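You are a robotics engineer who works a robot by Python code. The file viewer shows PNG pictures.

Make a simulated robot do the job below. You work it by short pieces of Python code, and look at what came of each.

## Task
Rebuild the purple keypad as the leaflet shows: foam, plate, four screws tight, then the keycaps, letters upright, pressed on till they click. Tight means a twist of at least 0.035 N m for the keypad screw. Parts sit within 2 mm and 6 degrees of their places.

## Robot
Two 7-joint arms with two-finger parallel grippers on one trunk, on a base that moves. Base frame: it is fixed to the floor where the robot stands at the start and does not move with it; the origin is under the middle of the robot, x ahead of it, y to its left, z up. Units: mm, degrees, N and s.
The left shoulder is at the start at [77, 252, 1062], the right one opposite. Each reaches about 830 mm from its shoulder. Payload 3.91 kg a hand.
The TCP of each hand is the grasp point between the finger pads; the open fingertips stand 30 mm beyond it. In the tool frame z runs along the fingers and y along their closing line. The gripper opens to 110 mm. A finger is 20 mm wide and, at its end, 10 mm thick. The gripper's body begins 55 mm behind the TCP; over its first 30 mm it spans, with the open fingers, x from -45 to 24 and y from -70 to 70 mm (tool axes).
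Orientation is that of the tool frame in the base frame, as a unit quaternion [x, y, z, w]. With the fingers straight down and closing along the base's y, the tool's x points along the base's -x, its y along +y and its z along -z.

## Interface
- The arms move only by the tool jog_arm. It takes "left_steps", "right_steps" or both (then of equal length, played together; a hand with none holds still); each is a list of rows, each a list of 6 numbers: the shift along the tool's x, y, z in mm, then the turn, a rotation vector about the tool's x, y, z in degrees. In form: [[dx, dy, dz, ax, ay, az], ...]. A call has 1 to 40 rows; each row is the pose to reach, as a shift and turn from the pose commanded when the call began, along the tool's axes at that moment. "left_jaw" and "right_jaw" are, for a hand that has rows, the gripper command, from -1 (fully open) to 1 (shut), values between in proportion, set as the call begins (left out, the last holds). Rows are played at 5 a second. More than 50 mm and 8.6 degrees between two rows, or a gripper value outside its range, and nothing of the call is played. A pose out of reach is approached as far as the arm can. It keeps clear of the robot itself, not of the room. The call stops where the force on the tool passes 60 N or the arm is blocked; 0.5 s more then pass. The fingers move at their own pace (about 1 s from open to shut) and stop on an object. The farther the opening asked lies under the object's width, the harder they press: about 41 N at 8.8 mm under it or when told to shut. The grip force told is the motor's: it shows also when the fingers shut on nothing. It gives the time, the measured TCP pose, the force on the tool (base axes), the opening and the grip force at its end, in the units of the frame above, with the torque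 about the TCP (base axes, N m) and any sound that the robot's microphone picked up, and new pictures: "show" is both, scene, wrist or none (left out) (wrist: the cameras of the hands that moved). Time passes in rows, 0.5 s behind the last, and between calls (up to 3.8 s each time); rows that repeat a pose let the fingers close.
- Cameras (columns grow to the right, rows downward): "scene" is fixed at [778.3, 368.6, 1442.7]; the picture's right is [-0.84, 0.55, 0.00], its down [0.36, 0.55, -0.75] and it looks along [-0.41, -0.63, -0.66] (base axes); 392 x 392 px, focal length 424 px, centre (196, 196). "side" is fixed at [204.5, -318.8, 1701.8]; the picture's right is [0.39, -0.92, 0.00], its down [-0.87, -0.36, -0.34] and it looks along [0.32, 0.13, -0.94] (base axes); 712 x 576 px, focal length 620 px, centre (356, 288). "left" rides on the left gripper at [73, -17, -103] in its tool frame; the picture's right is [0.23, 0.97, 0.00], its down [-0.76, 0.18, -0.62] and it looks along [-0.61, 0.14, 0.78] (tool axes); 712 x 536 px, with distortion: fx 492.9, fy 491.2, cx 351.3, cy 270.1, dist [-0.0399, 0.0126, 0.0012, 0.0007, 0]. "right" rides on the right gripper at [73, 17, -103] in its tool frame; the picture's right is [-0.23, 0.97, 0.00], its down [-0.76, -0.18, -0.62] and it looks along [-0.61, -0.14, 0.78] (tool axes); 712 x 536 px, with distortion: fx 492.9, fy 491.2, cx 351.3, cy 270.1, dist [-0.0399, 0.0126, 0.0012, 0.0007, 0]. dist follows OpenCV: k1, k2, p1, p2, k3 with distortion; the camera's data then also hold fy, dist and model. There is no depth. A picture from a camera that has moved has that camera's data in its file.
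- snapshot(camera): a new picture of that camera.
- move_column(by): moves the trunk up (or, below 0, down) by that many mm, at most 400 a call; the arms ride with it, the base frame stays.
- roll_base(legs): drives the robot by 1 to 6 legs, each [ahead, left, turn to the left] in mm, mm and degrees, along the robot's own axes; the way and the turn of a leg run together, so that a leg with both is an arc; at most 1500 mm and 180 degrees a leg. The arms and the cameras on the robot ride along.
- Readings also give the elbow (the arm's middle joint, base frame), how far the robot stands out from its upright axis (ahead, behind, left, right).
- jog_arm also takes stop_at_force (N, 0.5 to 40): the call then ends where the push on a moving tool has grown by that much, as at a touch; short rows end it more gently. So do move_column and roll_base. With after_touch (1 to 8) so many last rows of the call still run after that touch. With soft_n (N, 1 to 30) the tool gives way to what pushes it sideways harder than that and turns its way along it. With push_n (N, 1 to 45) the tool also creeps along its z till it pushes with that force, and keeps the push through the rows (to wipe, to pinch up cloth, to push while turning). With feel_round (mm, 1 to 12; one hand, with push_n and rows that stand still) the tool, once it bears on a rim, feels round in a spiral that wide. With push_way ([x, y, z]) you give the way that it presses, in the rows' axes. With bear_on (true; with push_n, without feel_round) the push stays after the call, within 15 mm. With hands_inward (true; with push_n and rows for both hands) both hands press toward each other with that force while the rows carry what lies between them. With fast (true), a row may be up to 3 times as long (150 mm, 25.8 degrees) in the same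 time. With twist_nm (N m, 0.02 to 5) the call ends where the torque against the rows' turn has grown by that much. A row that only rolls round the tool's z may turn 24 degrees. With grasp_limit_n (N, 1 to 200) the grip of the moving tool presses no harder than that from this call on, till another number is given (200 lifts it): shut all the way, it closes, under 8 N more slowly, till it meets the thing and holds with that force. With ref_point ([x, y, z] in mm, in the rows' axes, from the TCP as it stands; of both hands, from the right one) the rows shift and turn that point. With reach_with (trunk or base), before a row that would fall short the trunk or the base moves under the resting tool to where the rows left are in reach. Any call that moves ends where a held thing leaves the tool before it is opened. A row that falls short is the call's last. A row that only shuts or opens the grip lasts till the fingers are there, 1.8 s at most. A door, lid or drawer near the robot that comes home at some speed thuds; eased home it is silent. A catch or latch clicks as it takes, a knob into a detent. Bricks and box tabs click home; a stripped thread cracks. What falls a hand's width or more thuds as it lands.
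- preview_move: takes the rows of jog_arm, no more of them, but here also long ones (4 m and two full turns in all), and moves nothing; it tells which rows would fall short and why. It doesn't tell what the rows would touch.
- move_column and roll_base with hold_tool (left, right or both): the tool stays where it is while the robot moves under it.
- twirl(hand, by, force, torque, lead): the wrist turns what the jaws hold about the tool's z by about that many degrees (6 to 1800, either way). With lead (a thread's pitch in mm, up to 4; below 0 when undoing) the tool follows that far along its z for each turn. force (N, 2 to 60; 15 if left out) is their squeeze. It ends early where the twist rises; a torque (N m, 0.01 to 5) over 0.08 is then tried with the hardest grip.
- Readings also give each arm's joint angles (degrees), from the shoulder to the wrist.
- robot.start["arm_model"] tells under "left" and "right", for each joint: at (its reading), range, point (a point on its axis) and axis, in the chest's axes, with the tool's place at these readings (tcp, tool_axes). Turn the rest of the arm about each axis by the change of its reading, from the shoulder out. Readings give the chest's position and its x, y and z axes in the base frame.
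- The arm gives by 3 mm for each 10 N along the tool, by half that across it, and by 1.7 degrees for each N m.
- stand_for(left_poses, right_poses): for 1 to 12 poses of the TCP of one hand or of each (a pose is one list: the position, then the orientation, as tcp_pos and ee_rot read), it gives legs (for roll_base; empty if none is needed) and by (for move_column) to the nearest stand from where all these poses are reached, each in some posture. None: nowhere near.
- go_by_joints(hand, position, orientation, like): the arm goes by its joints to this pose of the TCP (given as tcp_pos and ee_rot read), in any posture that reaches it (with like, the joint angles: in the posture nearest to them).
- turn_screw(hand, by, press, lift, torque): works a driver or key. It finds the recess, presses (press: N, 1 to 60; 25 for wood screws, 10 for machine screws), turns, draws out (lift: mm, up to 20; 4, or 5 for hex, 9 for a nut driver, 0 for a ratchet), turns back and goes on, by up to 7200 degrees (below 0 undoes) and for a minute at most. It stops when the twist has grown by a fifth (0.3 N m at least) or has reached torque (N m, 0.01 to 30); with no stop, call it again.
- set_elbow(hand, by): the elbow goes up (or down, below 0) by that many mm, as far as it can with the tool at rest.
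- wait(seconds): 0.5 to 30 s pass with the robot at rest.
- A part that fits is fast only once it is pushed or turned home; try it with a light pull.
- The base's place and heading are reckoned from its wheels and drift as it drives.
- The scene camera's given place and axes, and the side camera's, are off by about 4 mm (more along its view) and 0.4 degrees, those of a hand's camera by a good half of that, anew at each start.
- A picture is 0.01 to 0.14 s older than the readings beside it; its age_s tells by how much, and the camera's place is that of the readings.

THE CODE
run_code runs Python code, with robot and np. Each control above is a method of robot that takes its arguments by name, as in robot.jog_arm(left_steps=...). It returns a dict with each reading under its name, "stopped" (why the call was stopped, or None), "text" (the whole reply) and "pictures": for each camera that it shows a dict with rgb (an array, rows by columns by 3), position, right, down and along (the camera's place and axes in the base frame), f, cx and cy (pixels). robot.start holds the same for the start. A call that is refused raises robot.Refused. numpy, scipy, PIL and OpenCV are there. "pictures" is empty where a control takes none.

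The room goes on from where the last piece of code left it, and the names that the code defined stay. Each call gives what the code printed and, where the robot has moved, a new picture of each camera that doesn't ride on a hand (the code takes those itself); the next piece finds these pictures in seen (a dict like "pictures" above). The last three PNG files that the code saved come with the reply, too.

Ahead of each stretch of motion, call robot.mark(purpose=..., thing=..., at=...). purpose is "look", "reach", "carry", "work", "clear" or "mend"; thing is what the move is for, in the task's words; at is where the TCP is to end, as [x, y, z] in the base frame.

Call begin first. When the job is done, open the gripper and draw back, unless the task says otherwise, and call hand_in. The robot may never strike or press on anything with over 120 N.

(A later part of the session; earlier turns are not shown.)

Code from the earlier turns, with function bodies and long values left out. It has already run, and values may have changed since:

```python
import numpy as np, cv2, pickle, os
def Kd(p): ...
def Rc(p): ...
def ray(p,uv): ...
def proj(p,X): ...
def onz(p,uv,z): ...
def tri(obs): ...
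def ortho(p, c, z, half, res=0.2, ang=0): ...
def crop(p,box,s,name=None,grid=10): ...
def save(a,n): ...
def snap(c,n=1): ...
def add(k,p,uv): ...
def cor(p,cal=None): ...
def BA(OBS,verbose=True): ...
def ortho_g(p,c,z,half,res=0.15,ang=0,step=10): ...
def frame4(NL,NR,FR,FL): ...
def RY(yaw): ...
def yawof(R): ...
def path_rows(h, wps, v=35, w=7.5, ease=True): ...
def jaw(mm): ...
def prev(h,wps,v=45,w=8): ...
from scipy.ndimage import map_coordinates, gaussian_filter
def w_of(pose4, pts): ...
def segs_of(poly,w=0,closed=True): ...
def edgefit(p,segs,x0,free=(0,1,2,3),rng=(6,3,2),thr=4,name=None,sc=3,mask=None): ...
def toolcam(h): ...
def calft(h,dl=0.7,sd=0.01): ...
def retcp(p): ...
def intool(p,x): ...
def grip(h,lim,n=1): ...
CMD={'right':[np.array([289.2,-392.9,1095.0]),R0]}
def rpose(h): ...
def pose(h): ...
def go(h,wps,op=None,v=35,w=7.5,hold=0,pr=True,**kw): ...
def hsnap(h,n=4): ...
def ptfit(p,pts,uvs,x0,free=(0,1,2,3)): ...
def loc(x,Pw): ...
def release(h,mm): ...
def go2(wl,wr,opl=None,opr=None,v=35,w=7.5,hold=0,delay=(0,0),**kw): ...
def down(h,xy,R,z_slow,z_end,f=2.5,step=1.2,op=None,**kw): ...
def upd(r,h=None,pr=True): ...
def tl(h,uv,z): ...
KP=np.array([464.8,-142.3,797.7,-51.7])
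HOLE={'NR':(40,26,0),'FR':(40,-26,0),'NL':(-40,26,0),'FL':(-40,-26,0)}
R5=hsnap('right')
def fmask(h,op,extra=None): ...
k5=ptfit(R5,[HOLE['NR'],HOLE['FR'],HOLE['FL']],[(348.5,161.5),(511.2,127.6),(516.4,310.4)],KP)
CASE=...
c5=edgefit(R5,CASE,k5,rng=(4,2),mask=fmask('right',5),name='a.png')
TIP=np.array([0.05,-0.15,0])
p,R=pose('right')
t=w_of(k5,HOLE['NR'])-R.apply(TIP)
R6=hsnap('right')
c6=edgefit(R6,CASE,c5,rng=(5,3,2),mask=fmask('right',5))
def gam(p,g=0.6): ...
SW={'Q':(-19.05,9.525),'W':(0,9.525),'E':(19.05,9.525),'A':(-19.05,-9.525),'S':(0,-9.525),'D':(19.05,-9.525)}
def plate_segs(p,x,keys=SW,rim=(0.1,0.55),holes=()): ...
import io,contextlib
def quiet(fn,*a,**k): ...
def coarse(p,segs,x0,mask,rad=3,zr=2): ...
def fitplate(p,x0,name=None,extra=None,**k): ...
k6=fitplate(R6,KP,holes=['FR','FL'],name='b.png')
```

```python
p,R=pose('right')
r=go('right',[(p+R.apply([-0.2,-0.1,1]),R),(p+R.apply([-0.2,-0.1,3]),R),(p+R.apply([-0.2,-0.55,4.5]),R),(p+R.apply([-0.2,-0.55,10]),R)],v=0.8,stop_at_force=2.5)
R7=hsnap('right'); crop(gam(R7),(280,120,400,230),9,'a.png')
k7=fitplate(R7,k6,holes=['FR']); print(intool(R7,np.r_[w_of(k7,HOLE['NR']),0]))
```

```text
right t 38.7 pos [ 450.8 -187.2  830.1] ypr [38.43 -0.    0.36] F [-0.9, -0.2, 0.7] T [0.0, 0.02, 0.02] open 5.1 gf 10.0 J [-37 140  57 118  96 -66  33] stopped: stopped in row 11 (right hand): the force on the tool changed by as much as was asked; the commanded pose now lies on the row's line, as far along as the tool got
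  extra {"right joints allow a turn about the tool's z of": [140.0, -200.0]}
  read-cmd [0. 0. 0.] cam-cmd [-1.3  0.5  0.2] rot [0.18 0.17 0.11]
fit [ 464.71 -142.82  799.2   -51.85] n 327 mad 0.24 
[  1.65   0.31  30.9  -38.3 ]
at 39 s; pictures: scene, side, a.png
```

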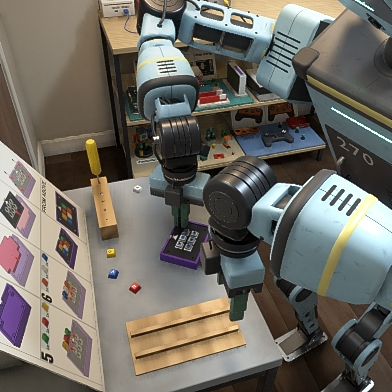

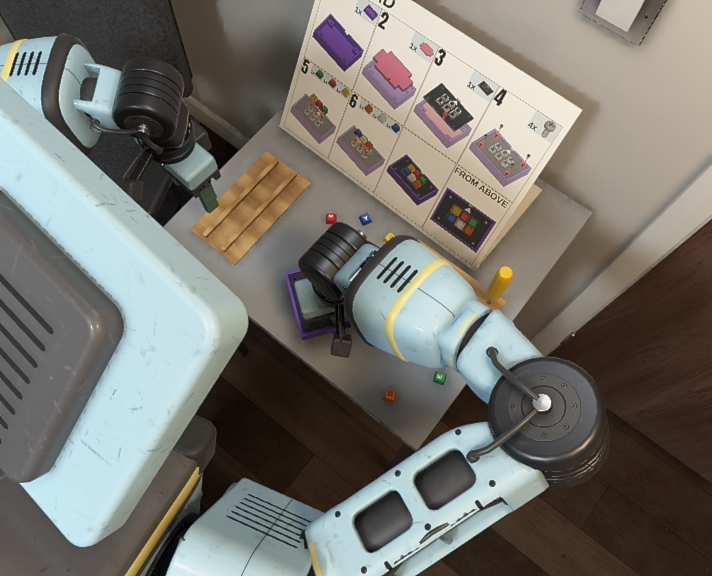

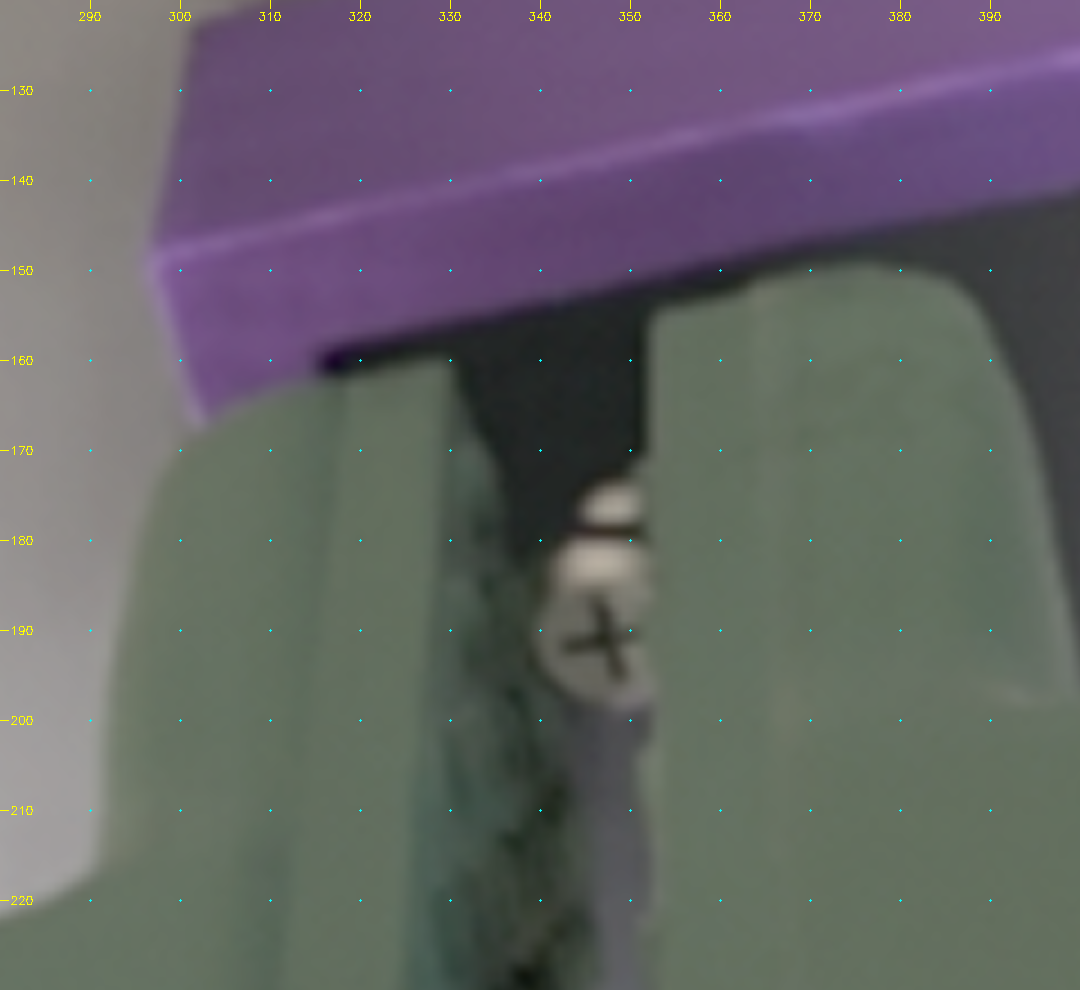

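```python
def fmask(h,op,extra=None):
    q=cor(toolcam(h)); m=np.zeros((536,712),np.uint8)
    boxes=[]
    for s in (1,-1):
        boxes+= [[(x,s*y,z) for x in (-10,10) for y,z in ((op/2,30),(op/2+7,30),(op/2+10.5,27),(op/2+10.5,5),(op/2,5))],[(x,s*y,z) for x in (-10.5,10.5) for y,z in ((op/2,12),(op/2+15,12),(op/2+16,-55),(op/2,-55))]]
    if extra is not None: boxes.append(extra)
    for b in boxes: cv2.fillConvexPoly(m,cv2.convexHull(proj(q,np.array(b,float)).round().astype(np.int32)),1)
    m=cv2.dilate(m,np.ones((7,7),np.uint8))
    return lambda uv: m[np.clip(uv[:,1].round().astype(int),0,535),np.clip(uv[:,0].round().astype(int),0,711)]==0
CASE2=segs_of([(54,-39),(54,39)],2,False)+segs_of([(54,-39),(-54,-39),(-54,39),(-6,39)],2,False)+segs_of([(6,39),(54,39)],2,False)+[(np.array([54,39,2.]),np.array([54,39,-17.])),(np.array([54,-39,2.]),np.array([54,-39,-17.]))]*3
for p_,x_ in ((R5,c5),(R6,c5),(R7,c5+[0.5,0,-0.5,0])):
    c_=edgefit(p_,CASE2,x_,rng=(7,4,2),mask=fmask('right',5),name='a.png'); print(intool(p_,np.r_[w_of(c_,HOLE['NR']),0]))
crop(gam(R7),(280,60,600,340),4,'b.png',20)
```

```text
fit [ 465.89 -142.64  796.48  -51.81] n 232 mad 0.24 seg [-0.4, 0.1, None, None, 0.3, 0.0, 0.4, 0.0, 0.4, 0.0, 0.4]
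[ -0.59  -0.87  48.52 -38.3 ]
fit [ 466.07 -142.63  797.27  -51.83] n 221 mad 0.13 seg [0.6, 0.0, None, None, -0.6, 0.0, 0.1, 0.0, 0.1, 0.0, 0.1]
[ -0.3   -0.63  39.72 -38.3 ]
fit [ 465.28 -141.68  796.56  -51.8 ] n 210 mad 0.13 seg [0.6, -0.0, None, None, -0.9, -0.0, -0.1, -0.0, -0.1, -0.0, -0.1]
[  0.47   0.82  33.54 -38.3 ]
at 39 s; pictures: a.png, b.png
```

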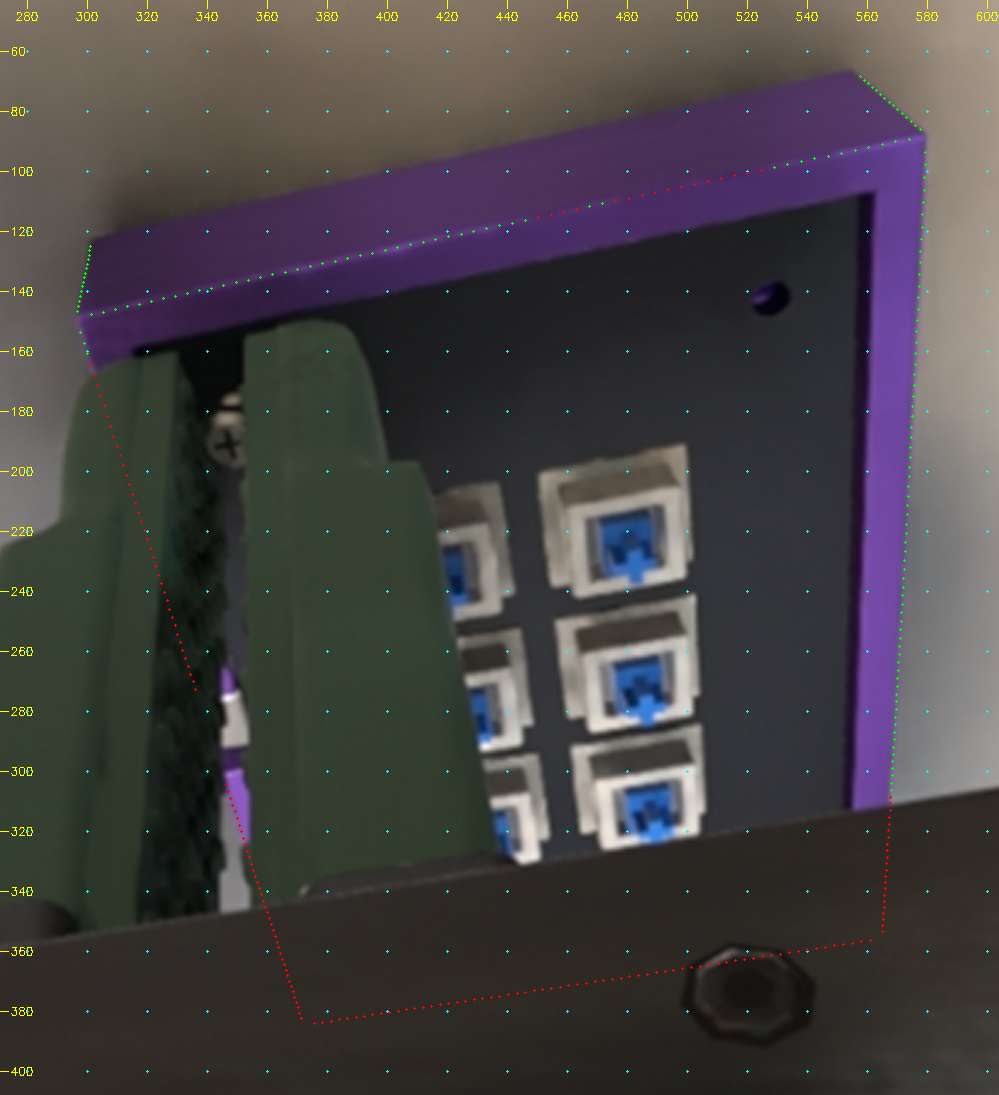

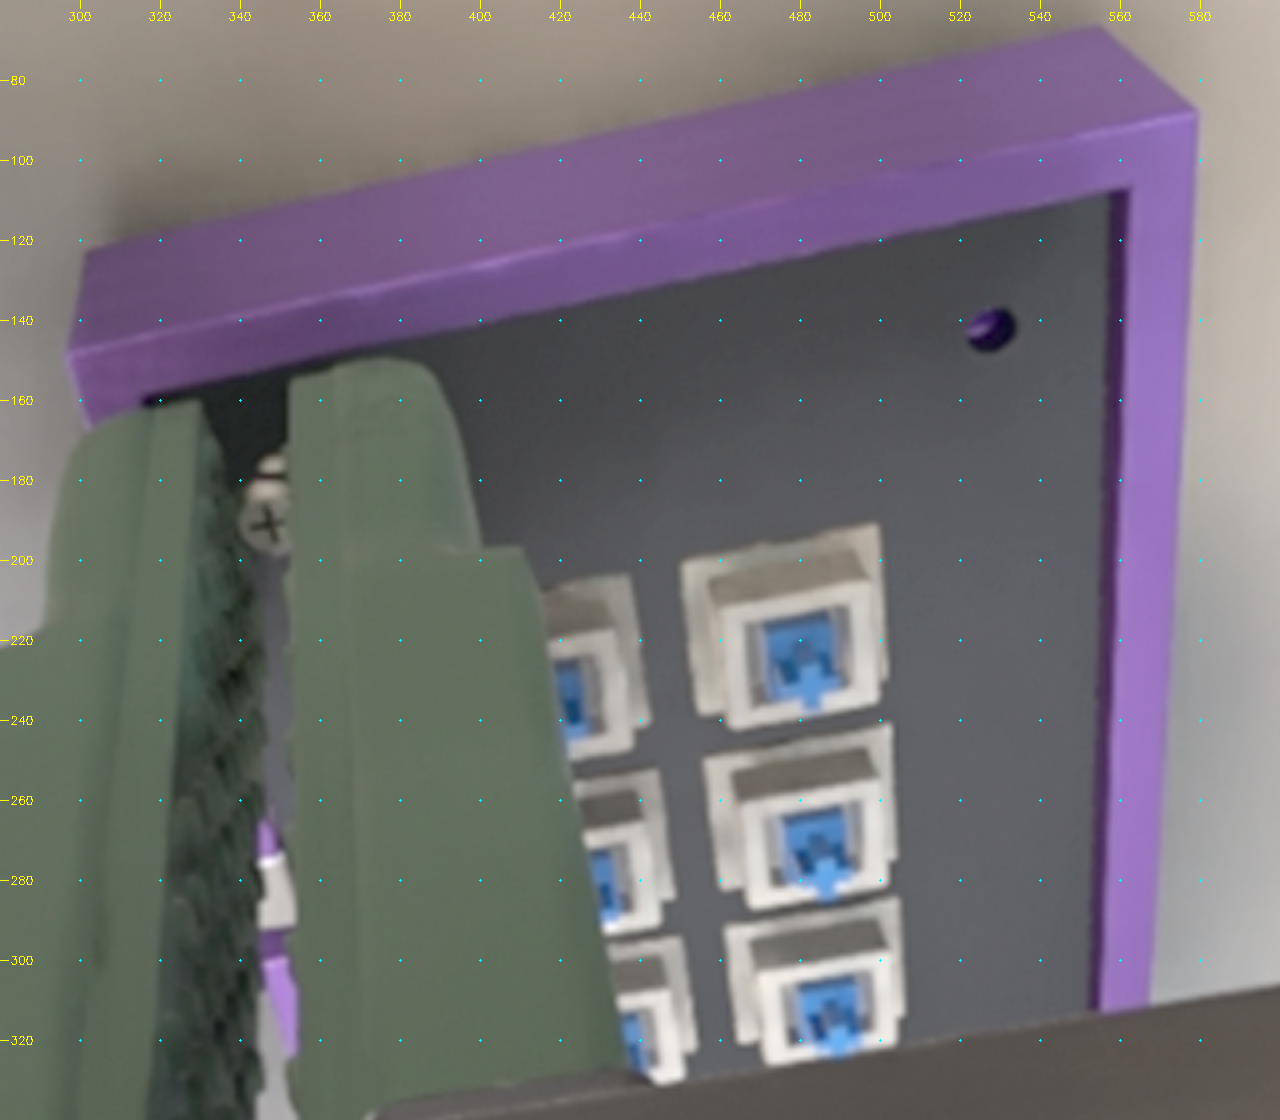

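```python
c7=c_; p,R=pose('right')
r=go('right',[(p+R.apply([0.35,0.8,0.3]),R)],hold=2)
R8=hsnap('right')
c8=edgefit(R8,CASE2,c7,rng=(7,4,2),mask=fmask('right',5)); print(intool(R8,np.r_[w_of(c8,HOLE['NR']),0]))
crop(gam(R8),(280,60,600,340),4,'b.png',20)
```

```text
right t 39.4 pos [ 450.8 -187.2  830.1] ypr [38.43 -0.    0.36] F [0.3, 0.4, 0.0] T [-0.01, -0.01, 0.0] open 5.1 gf 9.8 J [-37 140  57 118  96 -66  33] stopped: None
  extra {'left_mean force': [-0.12, 0.13, -0.36], 'right_mean force': [0.03, 0.71, 0.16], "right joints allow a turn about the tool's z of": [140.0, -200.0]}
  read-cmd [ 0.8 -0.4  0.3] cam-cmd [-0.6  0.   0.5] rot [0.19 0.18 0.1 ]
fit [ 464.5  -141.28  796.23  -51.81] n 210 mad 0.12 seg [0.7, -0.0, None, None, -0.8, -0.0, 0.0, -0.0, 0.0, -0.0, 0.0]
[  0.48   0.82  33.57 -38.3 ]
at 39 s; pictures: scene, side, b.png
```

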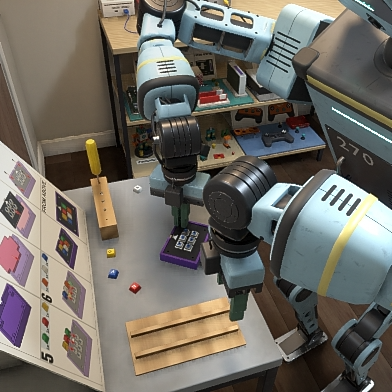

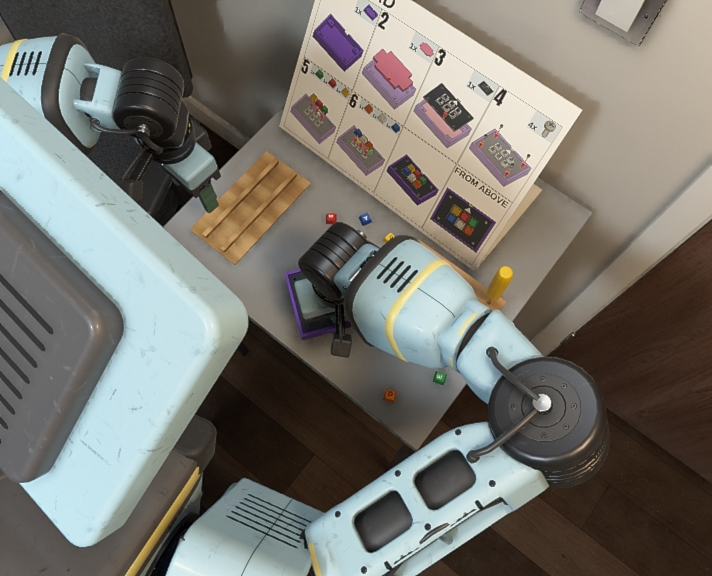

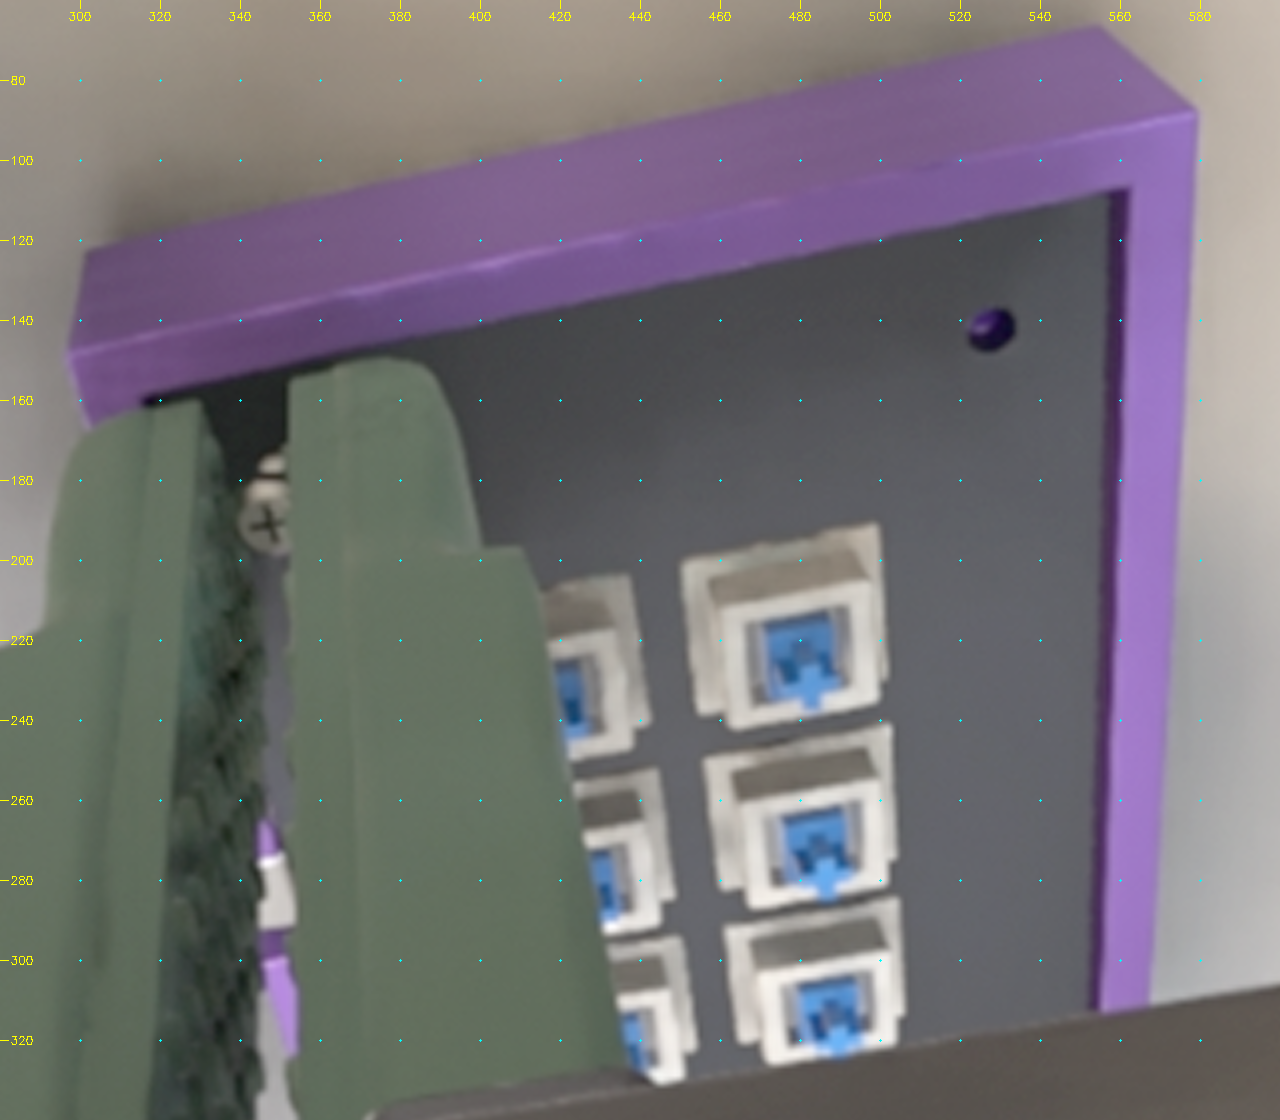

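```python
p,R=pose('right')
r=go('right',[(p+R.apply([0.0,0.2,-1.8]),R)],hold=2)
R9=hsnap('right')
c9=edgefit(R9,CASE2,c8,rng=(7,4,2),mask=fmask('right',5)); print(intool(R9,np.r_[w_of(c9,HOLE['NR']),0]))
crop(gam(R9),(280,60,600,340),4,'b.png',20)
```

```text
right t 40.1 pos [ 450.9 -187.   831.6] ypr [38.43 -0.    0.36] F [0.1, 0.0, -0.4] T [-0.01, 0.01, 0.03] open 5.1 gf 10.7 J [-37 140  58 118  96 -66  33] stopped: None
  extra {'left_mean force': [-0.06, 0.24, -0.47], 'right_mean force': [0.04, 0.33, -0.33], "right joints allow a turn about the tool's z of": [140.0, -200.0]}
  read-cmd [ 1.  -0.4  0. ] cam-cmd [ 0.4 -1.2 -0.1] rot [0.26 0.13 0.03]
fit [ 464.46 -141.11  797.19  -51.81] n 214 mad 0.12 seg [0.6, -0.0, None, None, -0.5, -0.0, 0.0, -0.0, 0.0, -0.0, 0.0]
[  0.42   0.78  34.41 -38.3 ]
at 40 s; pictures: scene, side, b.png
```

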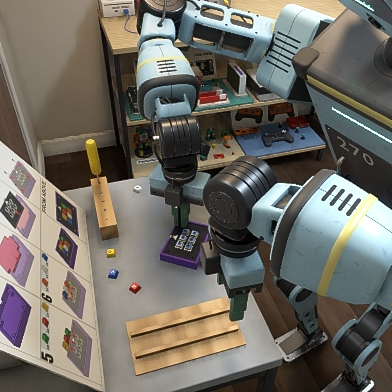

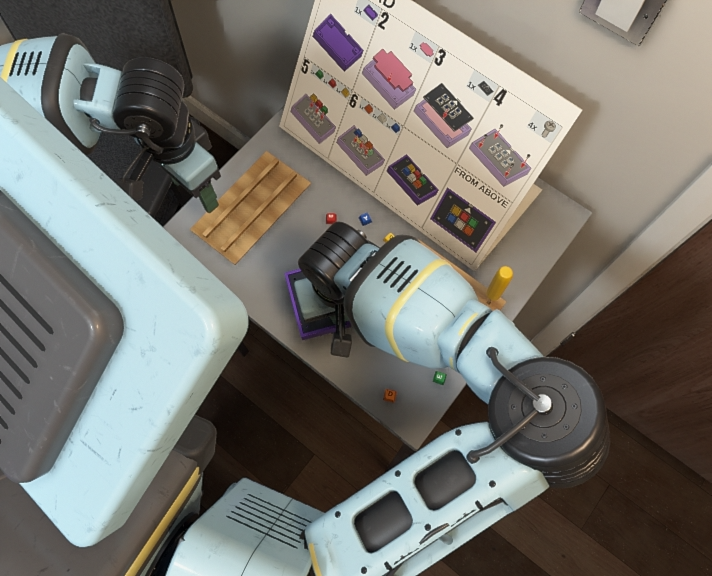

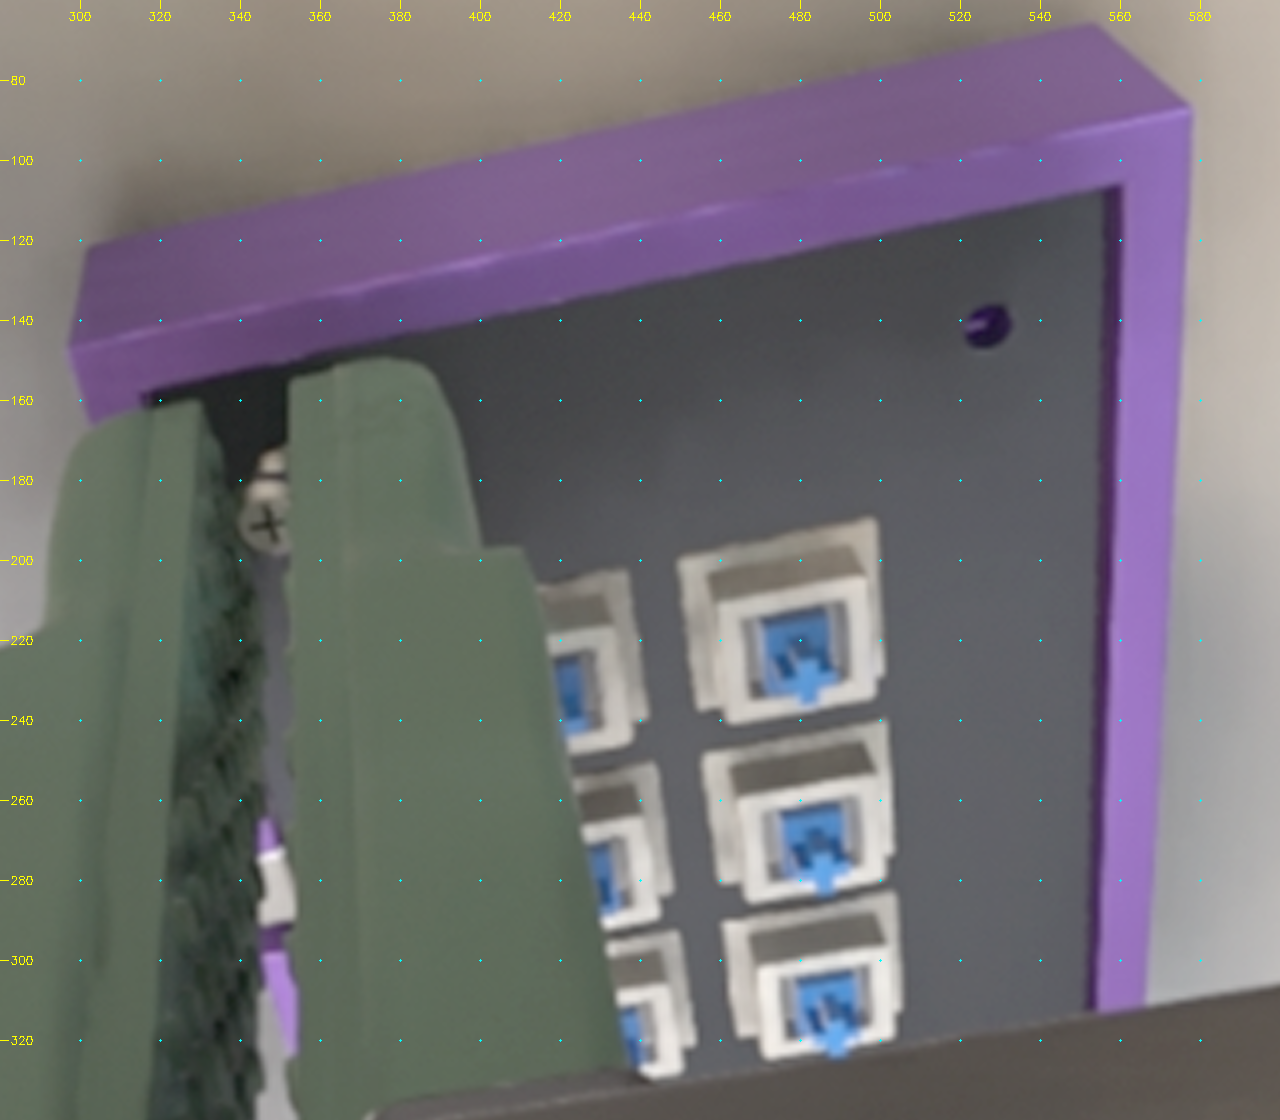

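```python
p,R=pose('right')
r=go('right',[(p+R.apply([0.35,0.9,0]),R)],hold=2)
R9=hsnap('right')
c9=edgefit(R9,CASE2,c9,rng=(7,4,2),mask=fmask('right',5)); print(intool(R9,np.r_[w_of(c9,HOLE['NR']),0]))
crop(gam(R9),(280,60,600,340),4,'b.png',20)
```

```text
right t 40.8 pos [ 450.1 -187.6  832. ] ypr [38.43 -0.    0.36] F [-0.9, -0.4, -0.7] T [-0.03, 0.01, 0.0] open 5.1 gf 10.2 J [-37 140  57 118  96 -66  34] stopped: None
  extra {'left_mean force': [0.06, -0.01, 0.59], 'right_mean force': [0.3, -0.04, 0.0], "right joints allow a turn about the tool's z of": [140.0, -200.0]}
  read-cmd [ 1.  -1.5  0.4] cam-cmd [ 0.2 -2.2  1.1] rot [0.19 0.23 0.07]
fit [ 464.48 -141.17  797.19  -51.81] n 215 mad 0.18 seg [0.7, -0.1, None, None, -0.8, -0.0, 0.0, -0.0, 0.0, -0.0, 0.0]
[  0.08  -0.18  34.41 -38.3 ]
at 41 s; pictures: scene, side, b.png
```

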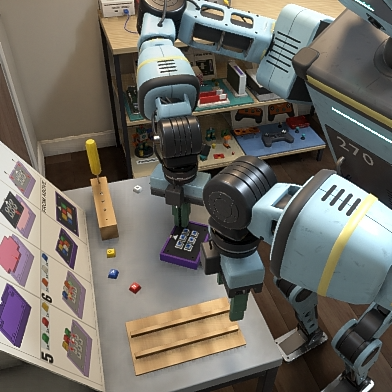

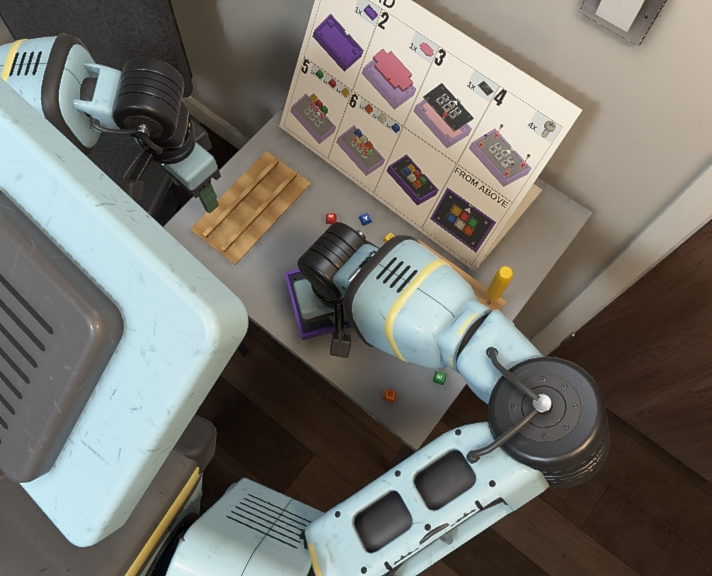

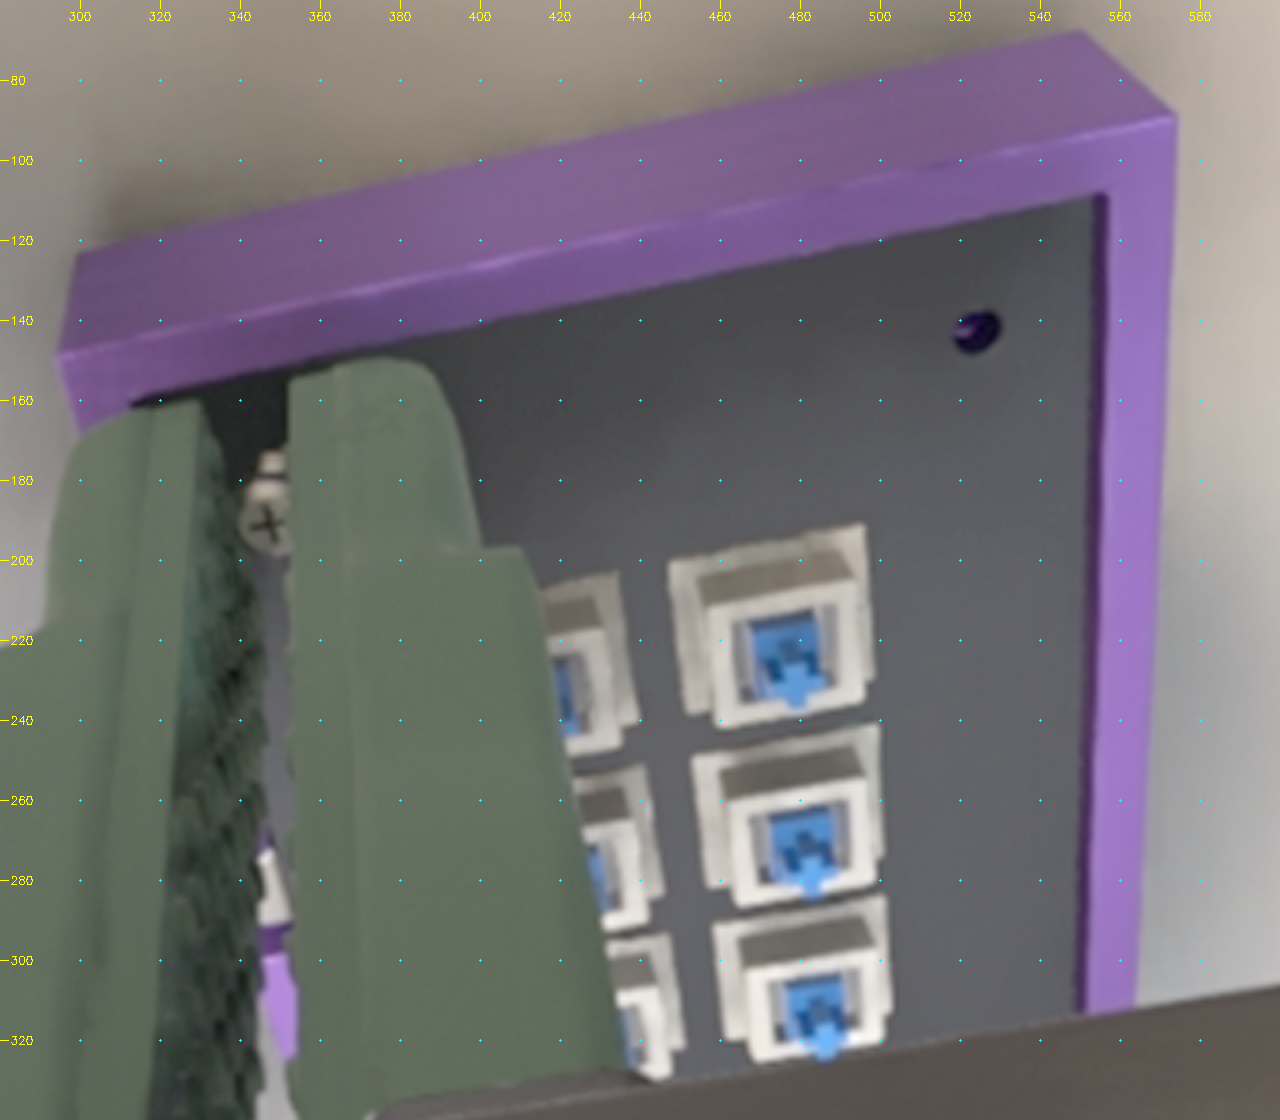

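```python
p,R=pose('right')
r=go('right',[(p+R.apply([0,0,3.0]),R)],v=1,hold=2)
R10=hsnap('right')
c10=edgefit(R10,CASE2,c9-[0,0,1,0],rng=(7,4,2),mask=fmask('right',5)); print(intool(R10,np.r_[w_of(c10,HOLE['NR']),0]))
crop(gam(R10),(280,60,600,340),4,'b.png',20)
```

```text
right t 42.1 pos [ 450.4 -186.4  830.6] ypr [38.43  0.03  0.25] F [-0.2, -0.5, 2.0] T [-0.03, -0.05, -0.05] open 5.1 gf 10.7 J [-37 140  57 118  96 -66  34] stopped: None
  extra {'left_mean force': [-0.29, -0.27, 0.22], 'right_mean force': [0.09, -0.23, 2.64], "right joints allow a turn about the tool's z of": [140.0, -200.0]}
  read-cmd [ 1.3 -0.3  2. ] cam-cmd [ 0.6 -1.6  2.3] rot [0.17 0.14 0.07]
fit [ 464.38 -141.19  795.12  -51.82] n 209 mad 0.14 seg [0.8, -0.0, None, None, -0.9, 0.0, -0.1, 0.0, -0.1, 0.0, -0.1]
[  0.18  -0.13  33.48 -38.3 ]
at 42 s; pictures: scene, side, b.png
```

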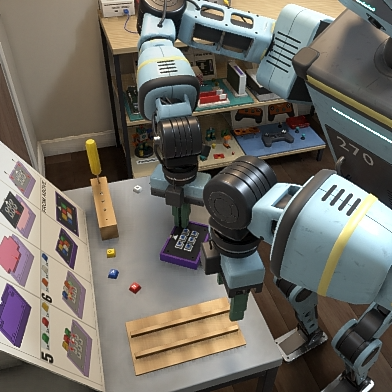

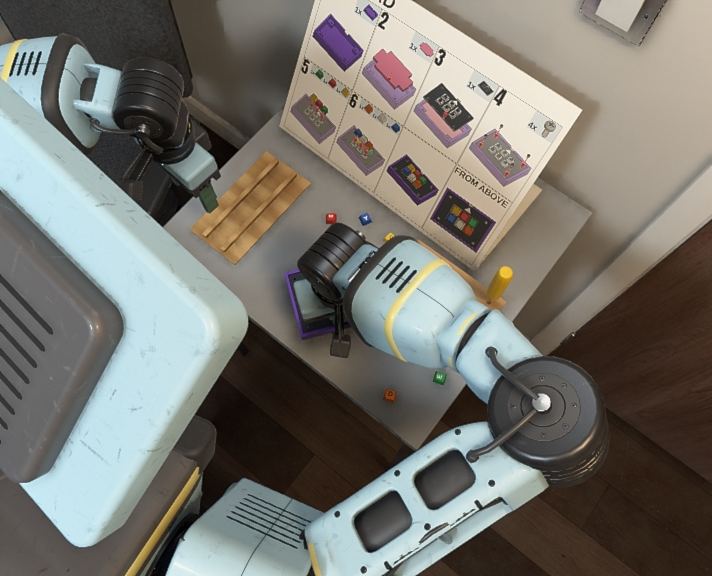

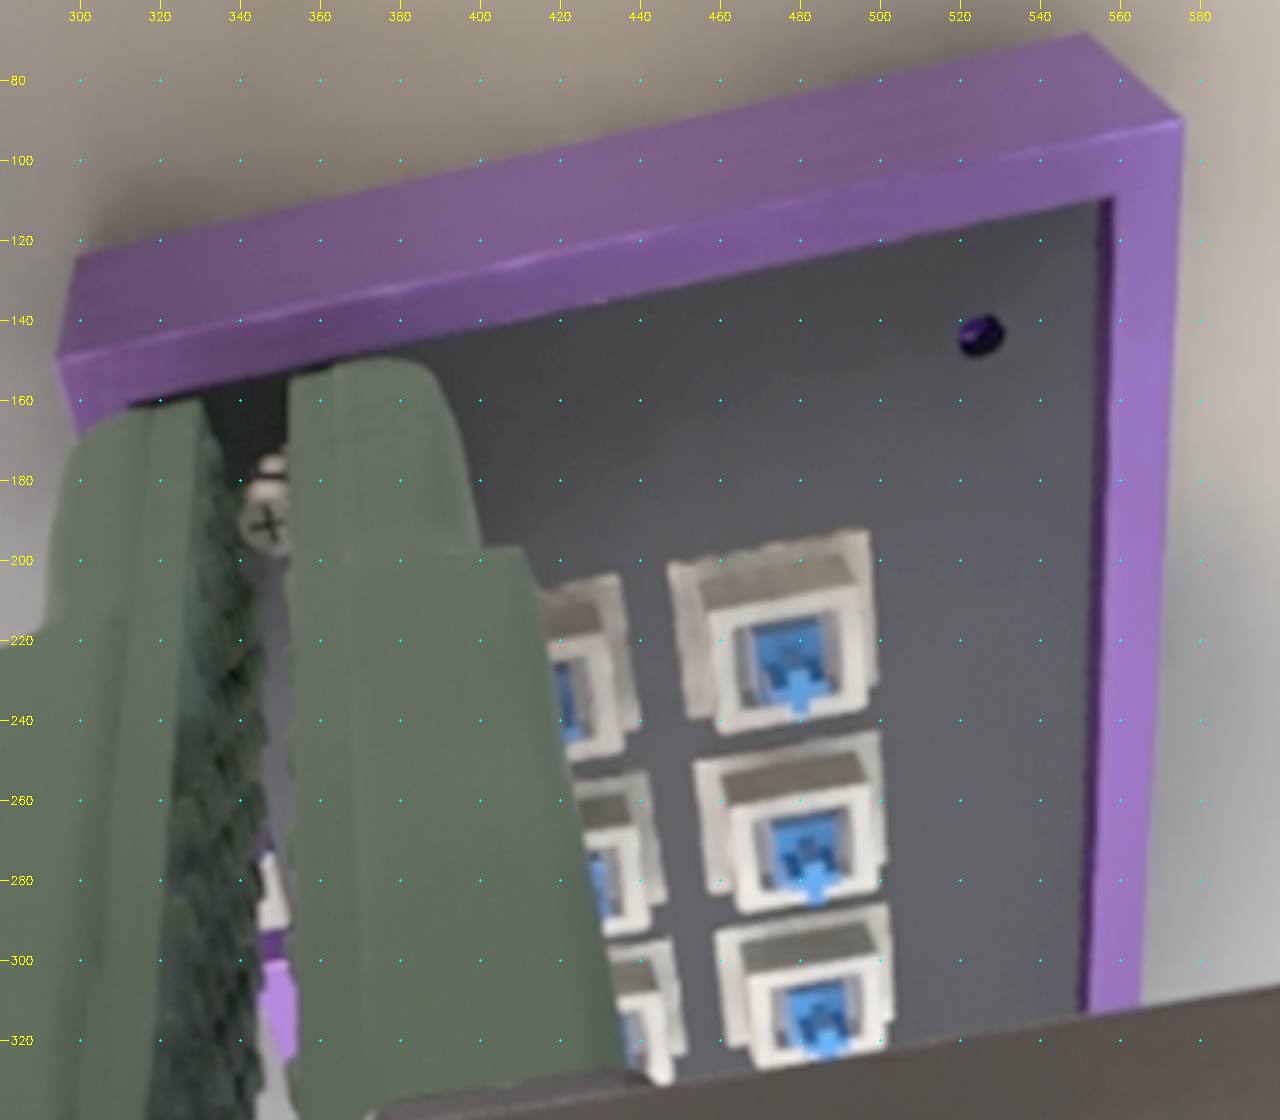

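```python
robot.mark(purpose='clear',thing='screw',at=[449.5,-187,850])
r=release('right',13)
R11=hsnap('right')
c11=edgefit(R11,CASE2,c10,rng=(7,4,2),mask=fmask('right',13)); print(intool(R11,np.r_[w_of(c11,HOLE['NR']),0]))
save(np.hstack([crop(gam(R10),(300,140,390,230),8),crop(gam(R11),(300,140,390,230),8)]),'b.png')
```

```text
right t 42.7 pos [ 451.  -186.4  830. ] ypr [38.54 -0.08  0.22] F [-1.2, 1.3, 5.2] T [-0.03, 0.02, -0.01] open 12.9 gf 0.0 J [-37 140  57 118  96 -66  34] stopped: None
  extra {'left_mean force': [-0.03, 0.06, 0.24], 'right_mean force': [-0.5, 0.18, 4.12], "right joints allow a turn about the tool's z of": [140.0, -200.0]}
  read-cmd [ 1.9 -0.3  1.4] cam-cmd [-0.2  0.6  1.2] rot [0.19 0.08 0.2 ]
fit [ 464.87 -143.03  795.36  -50.63] n 229 mad 0.13 seg [-0.9, -0.0, None, -0.0, -0.9, 0.0, -0.0, 0.0, -0.0, 0.0, -0.0]
[  0.39  -2.7   33.24 -38.3 ]
at 43 s; pictures: scene, side, b.png
```

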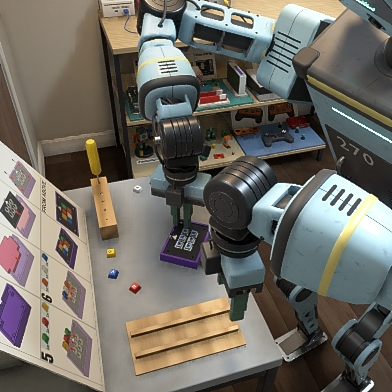

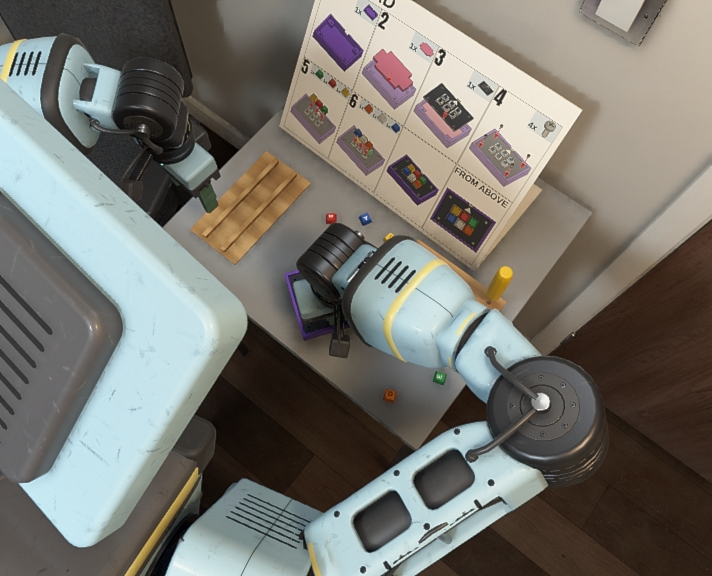

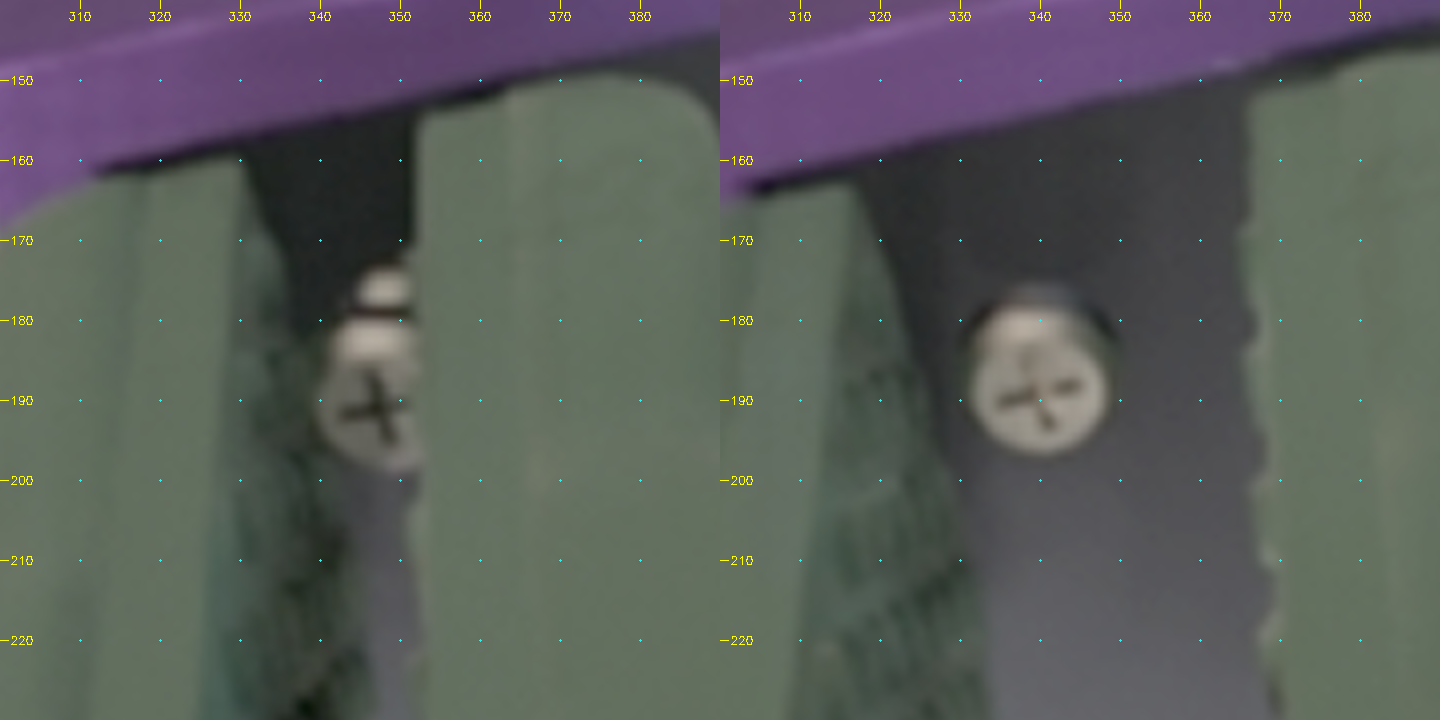

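```python
KP=np.array([465.6,-143.4,797.2,-50.6]); YS=39.4
s2=np.array([578.2,-293.3])
robot.mark(purpose='reach',thing='screw',at=[578.2,-293.3,850])
CMD['right'][0]+= [0.8,0,0.3]
p,R=pose('right')
r=go('right',[(p+[0,0,22],R),(p+[14,-12,44],YS),((s2[0]-10,s2[1]+8,874),YS),((*s2,868),YS),((*s2,858),YS)],v=30,hold=1)
R12=hsnap('right'); crop(R12,(220,40,460,260),5,'a.png',20); print(proj(cor(R12),[*s2,822]))
```

```text
right t 45.0 pos [ 577.1 -294.4  858.8] ypr [39.26 -0.04  0.11] F [0.9, -0.2, -0.6] T [-0.03, 0.03, 0.0] open 13.0 gf 0.0 J [-38 137  59  88 105 -73   0] stopped: None
  extra {"right joints allow a turn about the tool's z of": [180.0, -170.0]}
  read-cmd [-1.1 -1.1  0.8] cam-cmd [-2.1 -2.   0.5] rot [ 0.16  0.06 -0.26]
[349.54277101 177.12128995]
at 45 s; pictures: scene, side, a.png
```

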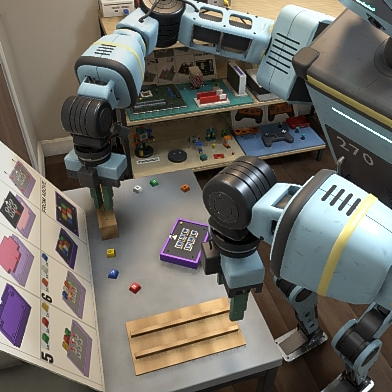

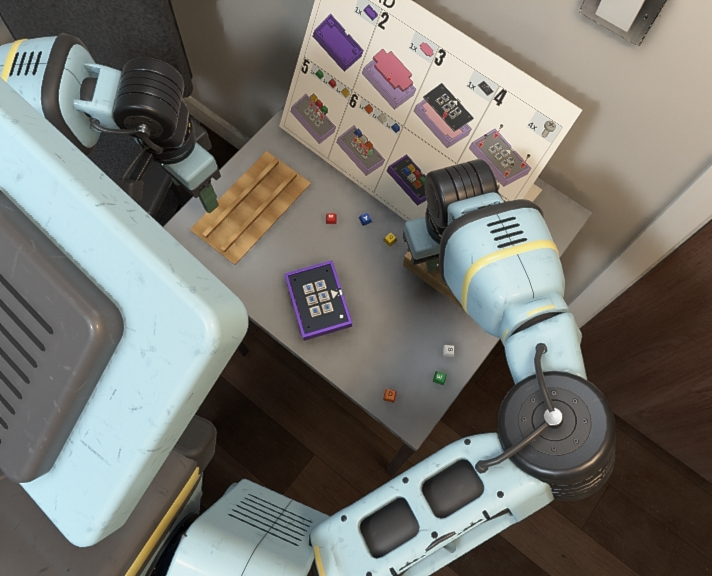

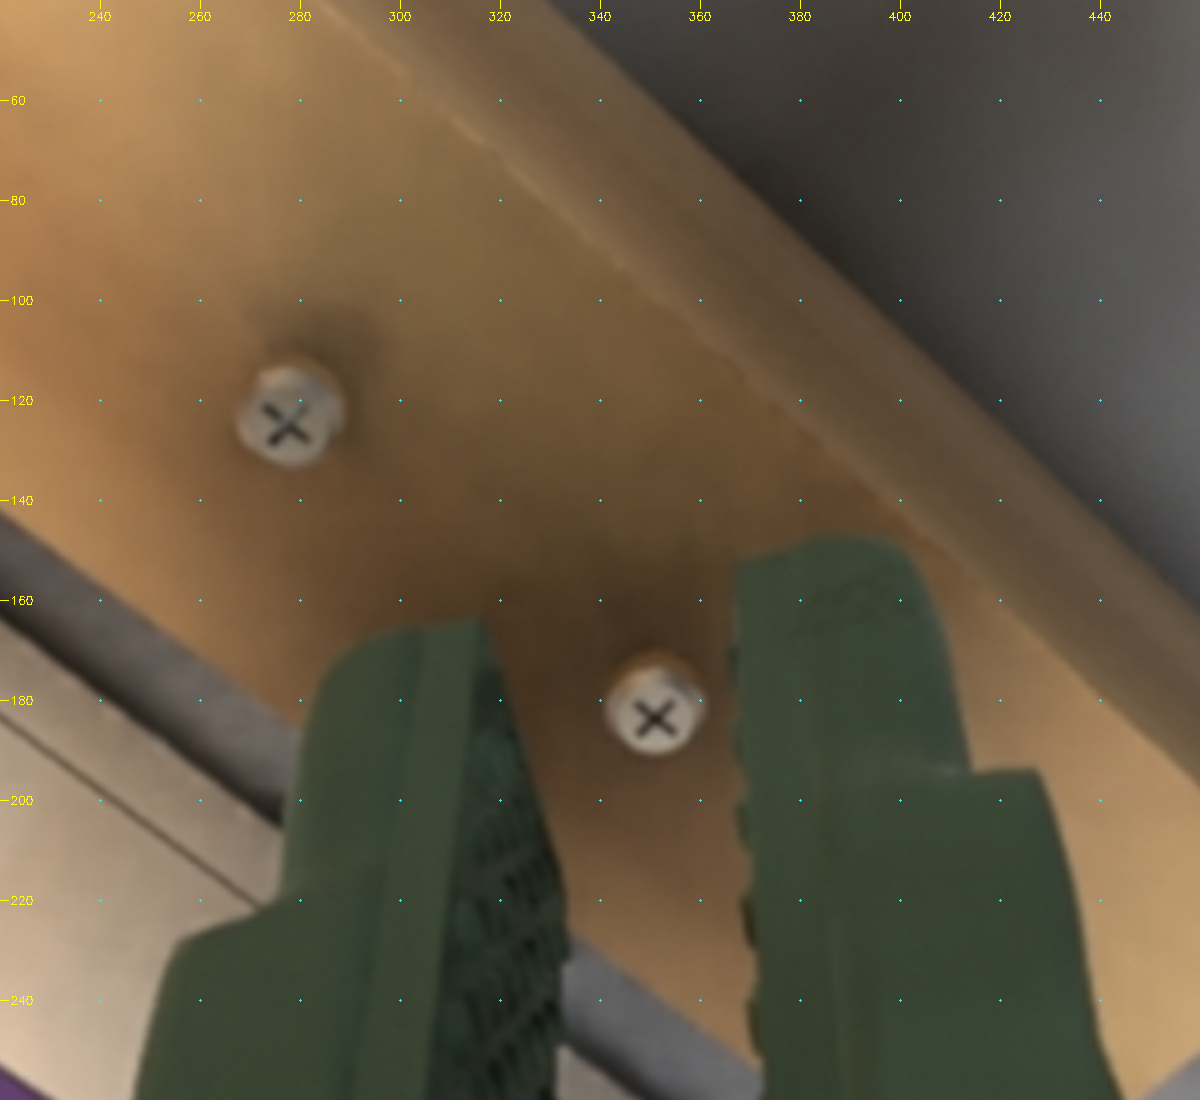

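```python
Y=tl('right',[(351,183.7),(277.6,125)],36.4); print(Y.round(2),np.linalg.norm(Y[0]-Y[1]))
p,R=pose('right'); t=p+R.apply(Y[0]); s3=(p+R.apply(Y[1]))[:2]; print(t,s3)
r=down('right',t,R,853,846,step=1.0)
R13=hsnap('right'); crop(R13,(240,100,420,240),6,'a.png',10); print(proj(cor(toolcam('right')),[0,-0.3,28]))
```

```text
[[ -2.52  -0.13  36.4 ]
 [ 20.72 -16.25  36.4 ]] 28.277129004625287
[ 580.22750665 -291.80336822  821.6       ] [ 572.5009279  -319.00439772]
right t 46.9 pos [ 579.  -292.6  849.9] ypr [39.26  0.07  0.15] F [0.0, -1.5, -0.2] T [0.01, 0.03, 0.03] open 13.1 gf 0.2 J [-40 138  58  87 105 -72   0] stopped: stopped in row 7 (right hand): the force on the tool changed by as much as was asked; the commanded pose now lies on the row's line, as far along as the tool got
  extra {"right joints allow a turn about the tool's z of": [170.0, -170.0]}
  rows z [853. 852. 851. 850. 849. 848. 847. 846.]
  read-cmd [-1.2 -0.8  0. ] cam-cmd [-1.4 -0.6 -0.6] rot [ 0.12 -0.   -0.21]
[348.48038856 190.21311286]
at 47 s; pictures: scene, side, a.png
```

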